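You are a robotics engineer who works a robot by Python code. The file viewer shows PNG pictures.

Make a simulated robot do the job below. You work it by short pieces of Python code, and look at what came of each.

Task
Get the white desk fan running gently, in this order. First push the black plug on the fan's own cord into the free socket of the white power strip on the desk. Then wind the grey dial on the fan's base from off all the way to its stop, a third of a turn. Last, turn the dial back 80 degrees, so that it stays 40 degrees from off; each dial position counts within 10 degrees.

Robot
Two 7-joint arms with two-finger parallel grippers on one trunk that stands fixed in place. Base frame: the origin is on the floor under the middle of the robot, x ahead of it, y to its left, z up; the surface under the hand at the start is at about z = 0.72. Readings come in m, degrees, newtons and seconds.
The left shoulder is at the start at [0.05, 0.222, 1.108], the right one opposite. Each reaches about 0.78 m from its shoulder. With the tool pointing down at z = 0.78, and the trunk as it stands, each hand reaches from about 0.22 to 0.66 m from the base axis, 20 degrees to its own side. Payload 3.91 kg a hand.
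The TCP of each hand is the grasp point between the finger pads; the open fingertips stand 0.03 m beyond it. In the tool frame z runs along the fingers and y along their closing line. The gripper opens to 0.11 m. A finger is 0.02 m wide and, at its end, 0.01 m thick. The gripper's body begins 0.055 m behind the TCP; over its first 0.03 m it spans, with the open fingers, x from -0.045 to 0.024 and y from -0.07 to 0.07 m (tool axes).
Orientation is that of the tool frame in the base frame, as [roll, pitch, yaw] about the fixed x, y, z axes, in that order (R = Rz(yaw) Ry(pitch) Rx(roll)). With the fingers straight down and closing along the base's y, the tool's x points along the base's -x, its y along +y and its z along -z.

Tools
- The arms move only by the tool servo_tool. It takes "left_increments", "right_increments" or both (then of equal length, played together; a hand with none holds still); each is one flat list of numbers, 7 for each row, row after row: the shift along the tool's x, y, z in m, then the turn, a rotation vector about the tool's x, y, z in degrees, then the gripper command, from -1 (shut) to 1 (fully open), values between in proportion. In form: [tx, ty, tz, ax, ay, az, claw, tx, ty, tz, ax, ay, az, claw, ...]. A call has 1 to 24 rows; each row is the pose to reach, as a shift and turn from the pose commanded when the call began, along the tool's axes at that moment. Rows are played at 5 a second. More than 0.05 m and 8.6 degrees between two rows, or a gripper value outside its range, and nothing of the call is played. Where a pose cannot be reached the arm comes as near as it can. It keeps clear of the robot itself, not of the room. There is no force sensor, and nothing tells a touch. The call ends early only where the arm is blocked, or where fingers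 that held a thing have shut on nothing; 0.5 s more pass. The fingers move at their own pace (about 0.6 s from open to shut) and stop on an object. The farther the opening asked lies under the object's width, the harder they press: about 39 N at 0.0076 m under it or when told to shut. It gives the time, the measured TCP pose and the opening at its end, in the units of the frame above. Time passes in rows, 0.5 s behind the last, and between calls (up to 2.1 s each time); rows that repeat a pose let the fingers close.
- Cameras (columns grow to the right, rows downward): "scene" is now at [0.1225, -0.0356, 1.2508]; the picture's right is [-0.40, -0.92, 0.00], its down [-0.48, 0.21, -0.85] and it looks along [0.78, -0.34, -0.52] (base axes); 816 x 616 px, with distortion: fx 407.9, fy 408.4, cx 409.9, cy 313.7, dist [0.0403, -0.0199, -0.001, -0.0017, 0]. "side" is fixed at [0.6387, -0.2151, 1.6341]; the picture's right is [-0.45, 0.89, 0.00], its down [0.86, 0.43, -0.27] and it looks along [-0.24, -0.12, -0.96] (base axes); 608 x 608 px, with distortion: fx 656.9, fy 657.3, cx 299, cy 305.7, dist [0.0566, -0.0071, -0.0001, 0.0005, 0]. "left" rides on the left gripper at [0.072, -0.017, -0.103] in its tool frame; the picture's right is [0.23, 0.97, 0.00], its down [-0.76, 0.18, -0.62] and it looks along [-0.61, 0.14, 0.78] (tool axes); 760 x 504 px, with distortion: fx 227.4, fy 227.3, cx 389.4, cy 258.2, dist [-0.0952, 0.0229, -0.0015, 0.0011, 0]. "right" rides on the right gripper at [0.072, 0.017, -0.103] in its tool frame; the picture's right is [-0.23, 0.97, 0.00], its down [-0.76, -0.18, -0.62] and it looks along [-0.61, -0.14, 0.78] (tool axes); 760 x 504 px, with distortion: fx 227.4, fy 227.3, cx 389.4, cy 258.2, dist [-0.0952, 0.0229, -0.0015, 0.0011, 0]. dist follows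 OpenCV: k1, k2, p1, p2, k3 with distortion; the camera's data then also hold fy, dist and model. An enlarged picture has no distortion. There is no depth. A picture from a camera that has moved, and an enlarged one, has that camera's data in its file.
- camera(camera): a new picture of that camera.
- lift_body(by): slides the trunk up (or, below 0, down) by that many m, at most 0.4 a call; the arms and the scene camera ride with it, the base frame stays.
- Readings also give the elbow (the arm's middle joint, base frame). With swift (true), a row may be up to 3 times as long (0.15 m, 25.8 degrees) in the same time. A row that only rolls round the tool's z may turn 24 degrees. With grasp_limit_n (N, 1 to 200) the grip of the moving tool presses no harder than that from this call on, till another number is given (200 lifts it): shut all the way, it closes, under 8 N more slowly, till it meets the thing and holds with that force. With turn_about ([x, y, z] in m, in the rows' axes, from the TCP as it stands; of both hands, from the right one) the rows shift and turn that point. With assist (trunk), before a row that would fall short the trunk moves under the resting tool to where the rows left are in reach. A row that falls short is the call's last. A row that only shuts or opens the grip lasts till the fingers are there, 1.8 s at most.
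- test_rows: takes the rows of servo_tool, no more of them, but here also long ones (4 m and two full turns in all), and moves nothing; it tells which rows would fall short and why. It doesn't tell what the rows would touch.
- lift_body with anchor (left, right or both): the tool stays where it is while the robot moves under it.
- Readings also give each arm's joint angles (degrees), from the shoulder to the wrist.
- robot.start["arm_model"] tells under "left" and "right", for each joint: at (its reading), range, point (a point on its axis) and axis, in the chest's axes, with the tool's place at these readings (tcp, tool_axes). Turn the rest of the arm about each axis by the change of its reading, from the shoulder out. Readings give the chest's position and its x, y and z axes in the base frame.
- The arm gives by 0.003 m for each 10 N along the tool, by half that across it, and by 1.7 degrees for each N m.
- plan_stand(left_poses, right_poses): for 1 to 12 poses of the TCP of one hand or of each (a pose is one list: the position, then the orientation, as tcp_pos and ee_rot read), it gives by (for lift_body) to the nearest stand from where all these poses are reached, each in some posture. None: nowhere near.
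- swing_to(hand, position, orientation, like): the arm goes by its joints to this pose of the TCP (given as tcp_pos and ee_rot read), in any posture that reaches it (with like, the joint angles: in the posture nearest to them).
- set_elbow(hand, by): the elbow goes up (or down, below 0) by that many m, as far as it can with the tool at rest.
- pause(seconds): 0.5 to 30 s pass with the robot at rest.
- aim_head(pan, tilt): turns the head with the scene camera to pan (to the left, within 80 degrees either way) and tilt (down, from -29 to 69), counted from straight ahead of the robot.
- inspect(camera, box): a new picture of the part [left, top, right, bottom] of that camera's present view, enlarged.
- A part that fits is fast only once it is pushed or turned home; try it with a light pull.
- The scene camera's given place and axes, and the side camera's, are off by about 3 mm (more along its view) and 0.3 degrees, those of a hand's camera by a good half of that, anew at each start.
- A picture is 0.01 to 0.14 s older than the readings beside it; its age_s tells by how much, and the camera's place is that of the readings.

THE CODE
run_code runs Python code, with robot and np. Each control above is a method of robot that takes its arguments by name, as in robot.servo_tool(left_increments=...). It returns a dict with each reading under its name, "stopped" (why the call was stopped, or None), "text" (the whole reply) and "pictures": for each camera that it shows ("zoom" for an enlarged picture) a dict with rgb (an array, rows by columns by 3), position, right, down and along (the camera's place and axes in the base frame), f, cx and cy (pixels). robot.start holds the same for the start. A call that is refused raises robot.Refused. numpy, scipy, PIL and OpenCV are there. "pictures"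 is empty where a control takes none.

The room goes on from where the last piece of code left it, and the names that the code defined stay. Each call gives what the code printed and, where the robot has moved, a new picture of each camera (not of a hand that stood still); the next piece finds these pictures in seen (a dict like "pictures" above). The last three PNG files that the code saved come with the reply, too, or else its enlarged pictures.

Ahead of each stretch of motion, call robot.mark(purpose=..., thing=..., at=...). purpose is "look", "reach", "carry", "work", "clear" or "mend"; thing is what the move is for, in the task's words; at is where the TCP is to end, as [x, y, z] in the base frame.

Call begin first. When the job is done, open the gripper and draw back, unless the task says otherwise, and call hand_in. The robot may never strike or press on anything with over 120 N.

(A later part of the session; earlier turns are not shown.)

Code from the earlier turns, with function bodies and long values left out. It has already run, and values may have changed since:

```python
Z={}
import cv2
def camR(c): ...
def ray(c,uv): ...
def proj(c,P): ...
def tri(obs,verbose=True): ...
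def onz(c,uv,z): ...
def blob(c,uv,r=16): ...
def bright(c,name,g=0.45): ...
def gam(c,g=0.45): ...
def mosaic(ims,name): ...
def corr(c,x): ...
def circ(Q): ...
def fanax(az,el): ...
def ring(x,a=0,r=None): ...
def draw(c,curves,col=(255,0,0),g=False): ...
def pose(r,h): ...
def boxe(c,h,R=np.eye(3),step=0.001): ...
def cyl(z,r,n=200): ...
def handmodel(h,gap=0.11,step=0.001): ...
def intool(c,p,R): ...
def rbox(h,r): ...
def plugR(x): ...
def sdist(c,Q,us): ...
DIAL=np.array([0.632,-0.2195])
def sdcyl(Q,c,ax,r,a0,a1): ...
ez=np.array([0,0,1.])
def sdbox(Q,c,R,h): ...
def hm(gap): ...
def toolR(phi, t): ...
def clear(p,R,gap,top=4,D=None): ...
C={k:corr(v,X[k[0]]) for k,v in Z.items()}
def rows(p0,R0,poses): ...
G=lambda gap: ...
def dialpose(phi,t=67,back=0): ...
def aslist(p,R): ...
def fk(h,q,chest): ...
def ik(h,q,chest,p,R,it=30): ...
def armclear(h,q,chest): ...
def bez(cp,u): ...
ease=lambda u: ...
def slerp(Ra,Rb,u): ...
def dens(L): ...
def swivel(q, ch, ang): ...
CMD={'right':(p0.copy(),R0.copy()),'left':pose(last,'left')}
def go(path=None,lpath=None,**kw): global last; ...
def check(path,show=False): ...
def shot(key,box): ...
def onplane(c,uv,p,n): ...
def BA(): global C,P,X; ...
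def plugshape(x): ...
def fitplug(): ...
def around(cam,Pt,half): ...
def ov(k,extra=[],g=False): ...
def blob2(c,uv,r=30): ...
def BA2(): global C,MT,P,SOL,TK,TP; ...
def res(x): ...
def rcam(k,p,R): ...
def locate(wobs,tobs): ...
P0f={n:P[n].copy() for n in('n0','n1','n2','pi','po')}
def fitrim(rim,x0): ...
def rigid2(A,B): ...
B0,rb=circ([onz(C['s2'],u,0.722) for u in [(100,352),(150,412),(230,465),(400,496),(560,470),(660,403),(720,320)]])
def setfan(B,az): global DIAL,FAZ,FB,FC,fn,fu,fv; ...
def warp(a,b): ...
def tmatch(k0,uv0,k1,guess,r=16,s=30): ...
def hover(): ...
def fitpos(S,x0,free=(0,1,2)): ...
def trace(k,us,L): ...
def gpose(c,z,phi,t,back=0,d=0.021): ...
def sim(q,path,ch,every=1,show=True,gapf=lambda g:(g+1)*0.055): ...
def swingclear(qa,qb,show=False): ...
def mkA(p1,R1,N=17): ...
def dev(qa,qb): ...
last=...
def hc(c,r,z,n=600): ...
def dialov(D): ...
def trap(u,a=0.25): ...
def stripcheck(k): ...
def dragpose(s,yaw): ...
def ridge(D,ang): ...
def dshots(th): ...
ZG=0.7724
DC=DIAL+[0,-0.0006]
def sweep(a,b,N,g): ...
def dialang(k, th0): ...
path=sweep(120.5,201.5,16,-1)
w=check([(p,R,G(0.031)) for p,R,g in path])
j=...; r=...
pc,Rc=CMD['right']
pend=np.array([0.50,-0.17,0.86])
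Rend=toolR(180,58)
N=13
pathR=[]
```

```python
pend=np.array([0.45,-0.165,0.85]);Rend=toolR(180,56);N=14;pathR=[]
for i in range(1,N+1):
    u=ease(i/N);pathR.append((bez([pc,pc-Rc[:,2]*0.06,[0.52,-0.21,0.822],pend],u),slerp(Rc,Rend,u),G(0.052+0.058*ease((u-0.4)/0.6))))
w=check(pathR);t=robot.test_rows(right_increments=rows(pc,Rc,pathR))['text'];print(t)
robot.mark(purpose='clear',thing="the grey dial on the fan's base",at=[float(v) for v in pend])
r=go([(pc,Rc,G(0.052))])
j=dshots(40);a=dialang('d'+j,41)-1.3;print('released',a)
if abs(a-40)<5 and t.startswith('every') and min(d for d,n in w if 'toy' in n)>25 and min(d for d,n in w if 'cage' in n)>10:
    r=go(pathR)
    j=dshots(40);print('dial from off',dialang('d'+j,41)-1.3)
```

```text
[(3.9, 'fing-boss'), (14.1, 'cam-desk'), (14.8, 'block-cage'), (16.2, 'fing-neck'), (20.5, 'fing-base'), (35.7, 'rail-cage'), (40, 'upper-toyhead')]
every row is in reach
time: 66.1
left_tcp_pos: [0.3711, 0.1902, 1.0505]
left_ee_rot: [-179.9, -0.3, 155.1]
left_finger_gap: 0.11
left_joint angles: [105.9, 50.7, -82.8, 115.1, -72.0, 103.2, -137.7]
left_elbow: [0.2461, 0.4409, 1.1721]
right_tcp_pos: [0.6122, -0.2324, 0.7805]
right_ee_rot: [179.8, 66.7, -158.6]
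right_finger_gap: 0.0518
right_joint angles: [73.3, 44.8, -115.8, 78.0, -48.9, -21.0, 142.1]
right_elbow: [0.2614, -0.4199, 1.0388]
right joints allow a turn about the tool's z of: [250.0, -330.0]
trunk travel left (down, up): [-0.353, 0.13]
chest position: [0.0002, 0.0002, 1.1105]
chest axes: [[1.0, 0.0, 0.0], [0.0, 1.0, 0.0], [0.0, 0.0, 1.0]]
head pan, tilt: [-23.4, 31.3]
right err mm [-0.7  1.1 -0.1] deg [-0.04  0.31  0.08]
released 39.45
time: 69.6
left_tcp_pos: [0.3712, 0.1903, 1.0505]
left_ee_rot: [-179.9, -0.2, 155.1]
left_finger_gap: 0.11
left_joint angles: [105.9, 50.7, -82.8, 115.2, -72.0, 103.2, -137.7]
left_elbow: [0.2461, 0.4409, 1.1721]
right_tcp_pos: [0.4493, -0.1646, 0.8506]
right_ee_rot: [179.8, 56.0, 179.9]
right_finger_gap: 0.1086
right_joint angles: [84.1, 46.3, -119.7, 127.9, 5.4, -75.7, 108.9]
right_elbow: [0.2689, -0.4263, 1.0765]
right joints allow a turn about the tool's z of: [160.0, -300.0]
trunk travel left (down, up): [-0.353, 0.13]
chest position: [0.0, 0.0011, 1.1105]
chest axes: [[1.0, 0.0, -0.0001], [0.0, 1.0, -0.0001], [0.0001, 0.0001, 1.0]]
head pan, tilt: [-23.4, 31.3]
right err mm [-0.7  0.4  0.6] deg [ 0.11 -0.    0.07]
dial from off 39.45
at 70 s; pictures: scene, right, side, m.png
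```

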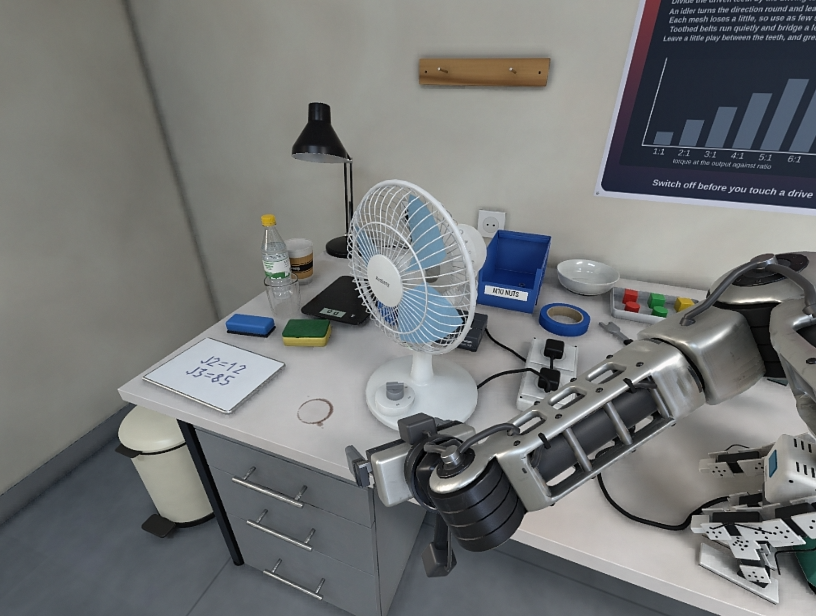

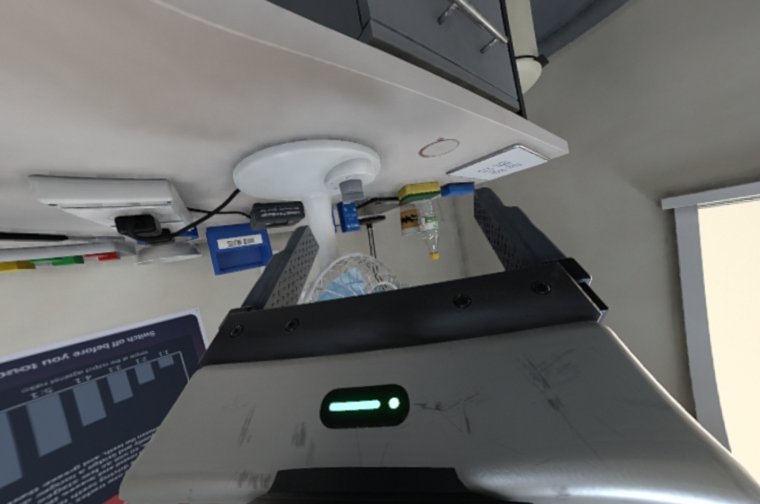

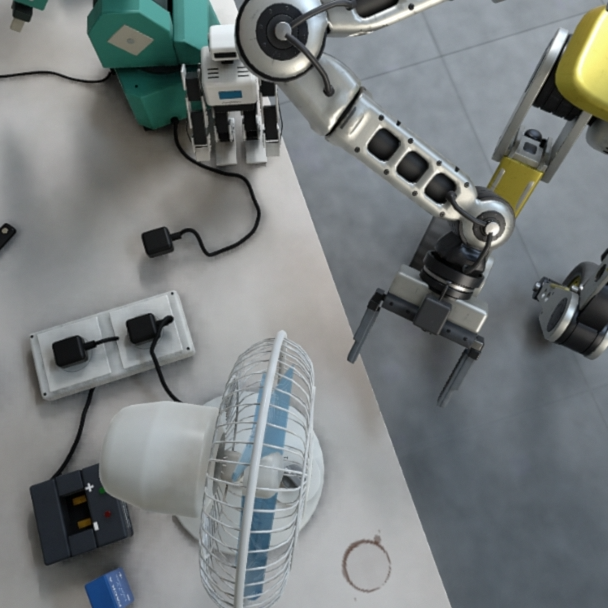

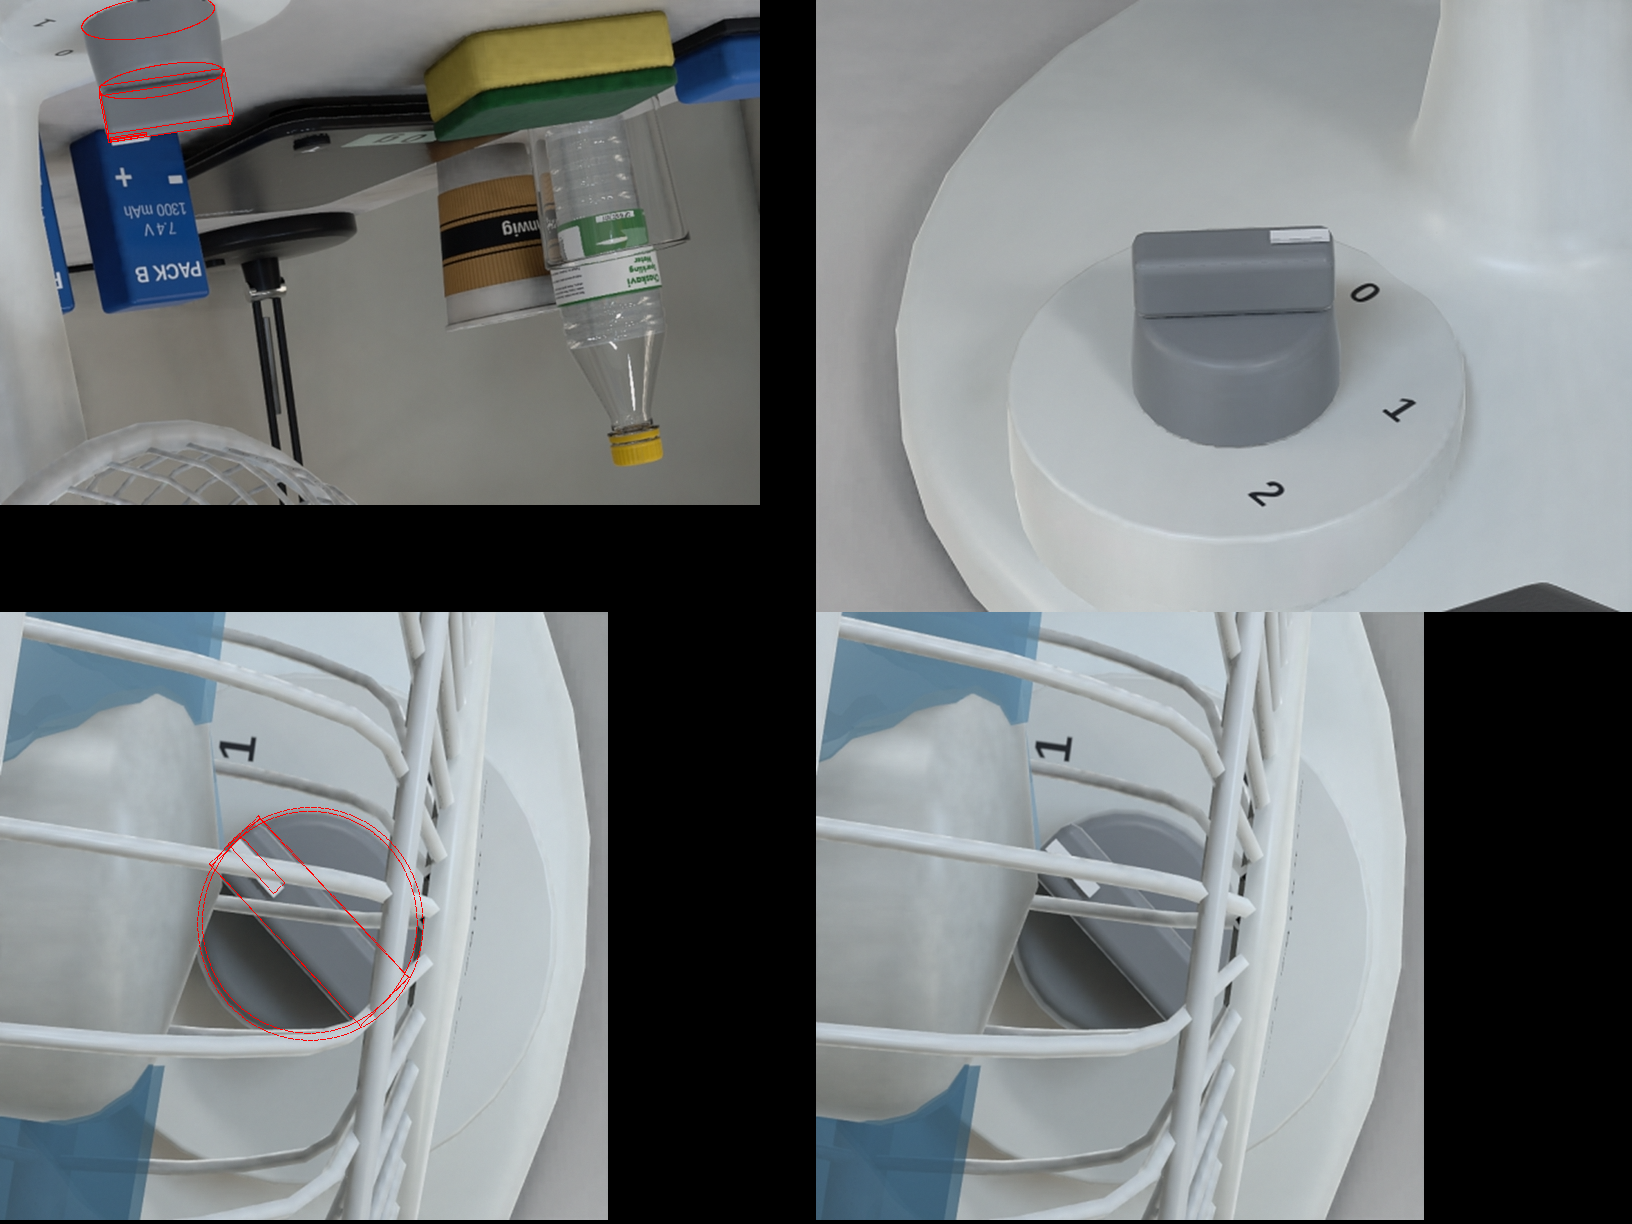

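```python
c=C['s'+j];Nn=[onz(c,u,0.7566) for u in((549,292.5),(585,409),(450.5,493))]
t,Rr,tt=rigid2([P0f[n] for n in('n0','n1','n2')],Nn);print('fan turned',t,'moved mm',1000*(Rr@B0+tt-B0))
e1=onz(c,(515,310),0.7717)-onz(c,(322,317),0.7717);e0=onz(C['s5'],(470,171),0.7717)-onz(C['s5'],(325,246),0.7717)
print('dial from off (scene)',np.degrees(np.arctan2(e0[1],e0[0])-np.arctan2(e1[1],e1[0]))+t)
shot('s40',[480,335,590,415]);shot('r40',[95,190,195,256]);shot('d40',[90,290,220,420]);shot('d27',[20,270,220,470]);stripcheck('d27')
a=robot.start['pictures']['side']['rgb'].astype(float).mean(2);b=seen['side']['rgb'].astype(float).mean(2)
mosaic([Z['s40']['rgb'],gam(Z['r40']),Z['d40']['rgb'],np.dstack([a,b,b]).astype(np.uint8)],'m.png')
```

```text
fan turned 3.8036230916596834 moved mm [ 1.2414 -5.437 ]
dial from off (scene) 38.96928820512235
sA [-0.  -0.1  0. ] sB [-0.1  0.   0. ] sC [-0.  -0.1  0. ] sD [-0.1 -0.   0. ]
at 70 s; pictures: m.png
```

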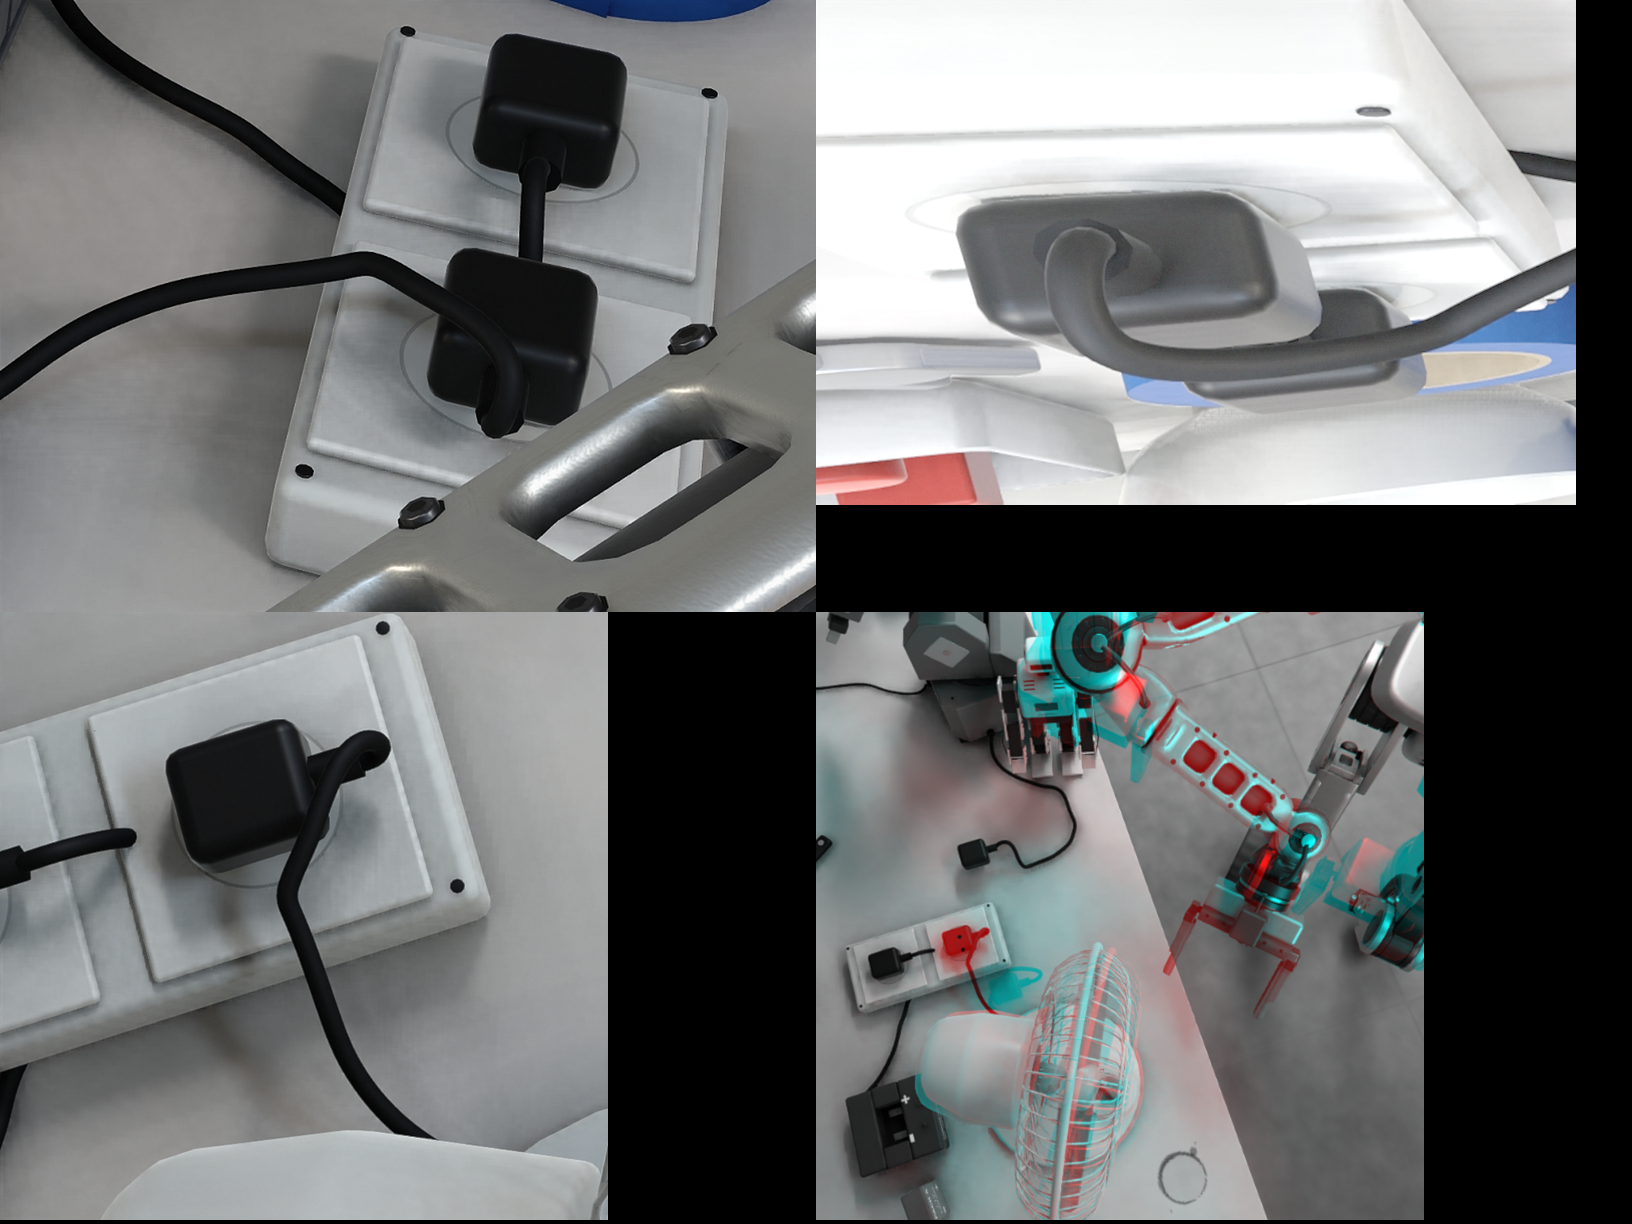

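Request:
hand_in()

```text
Handed in.
```

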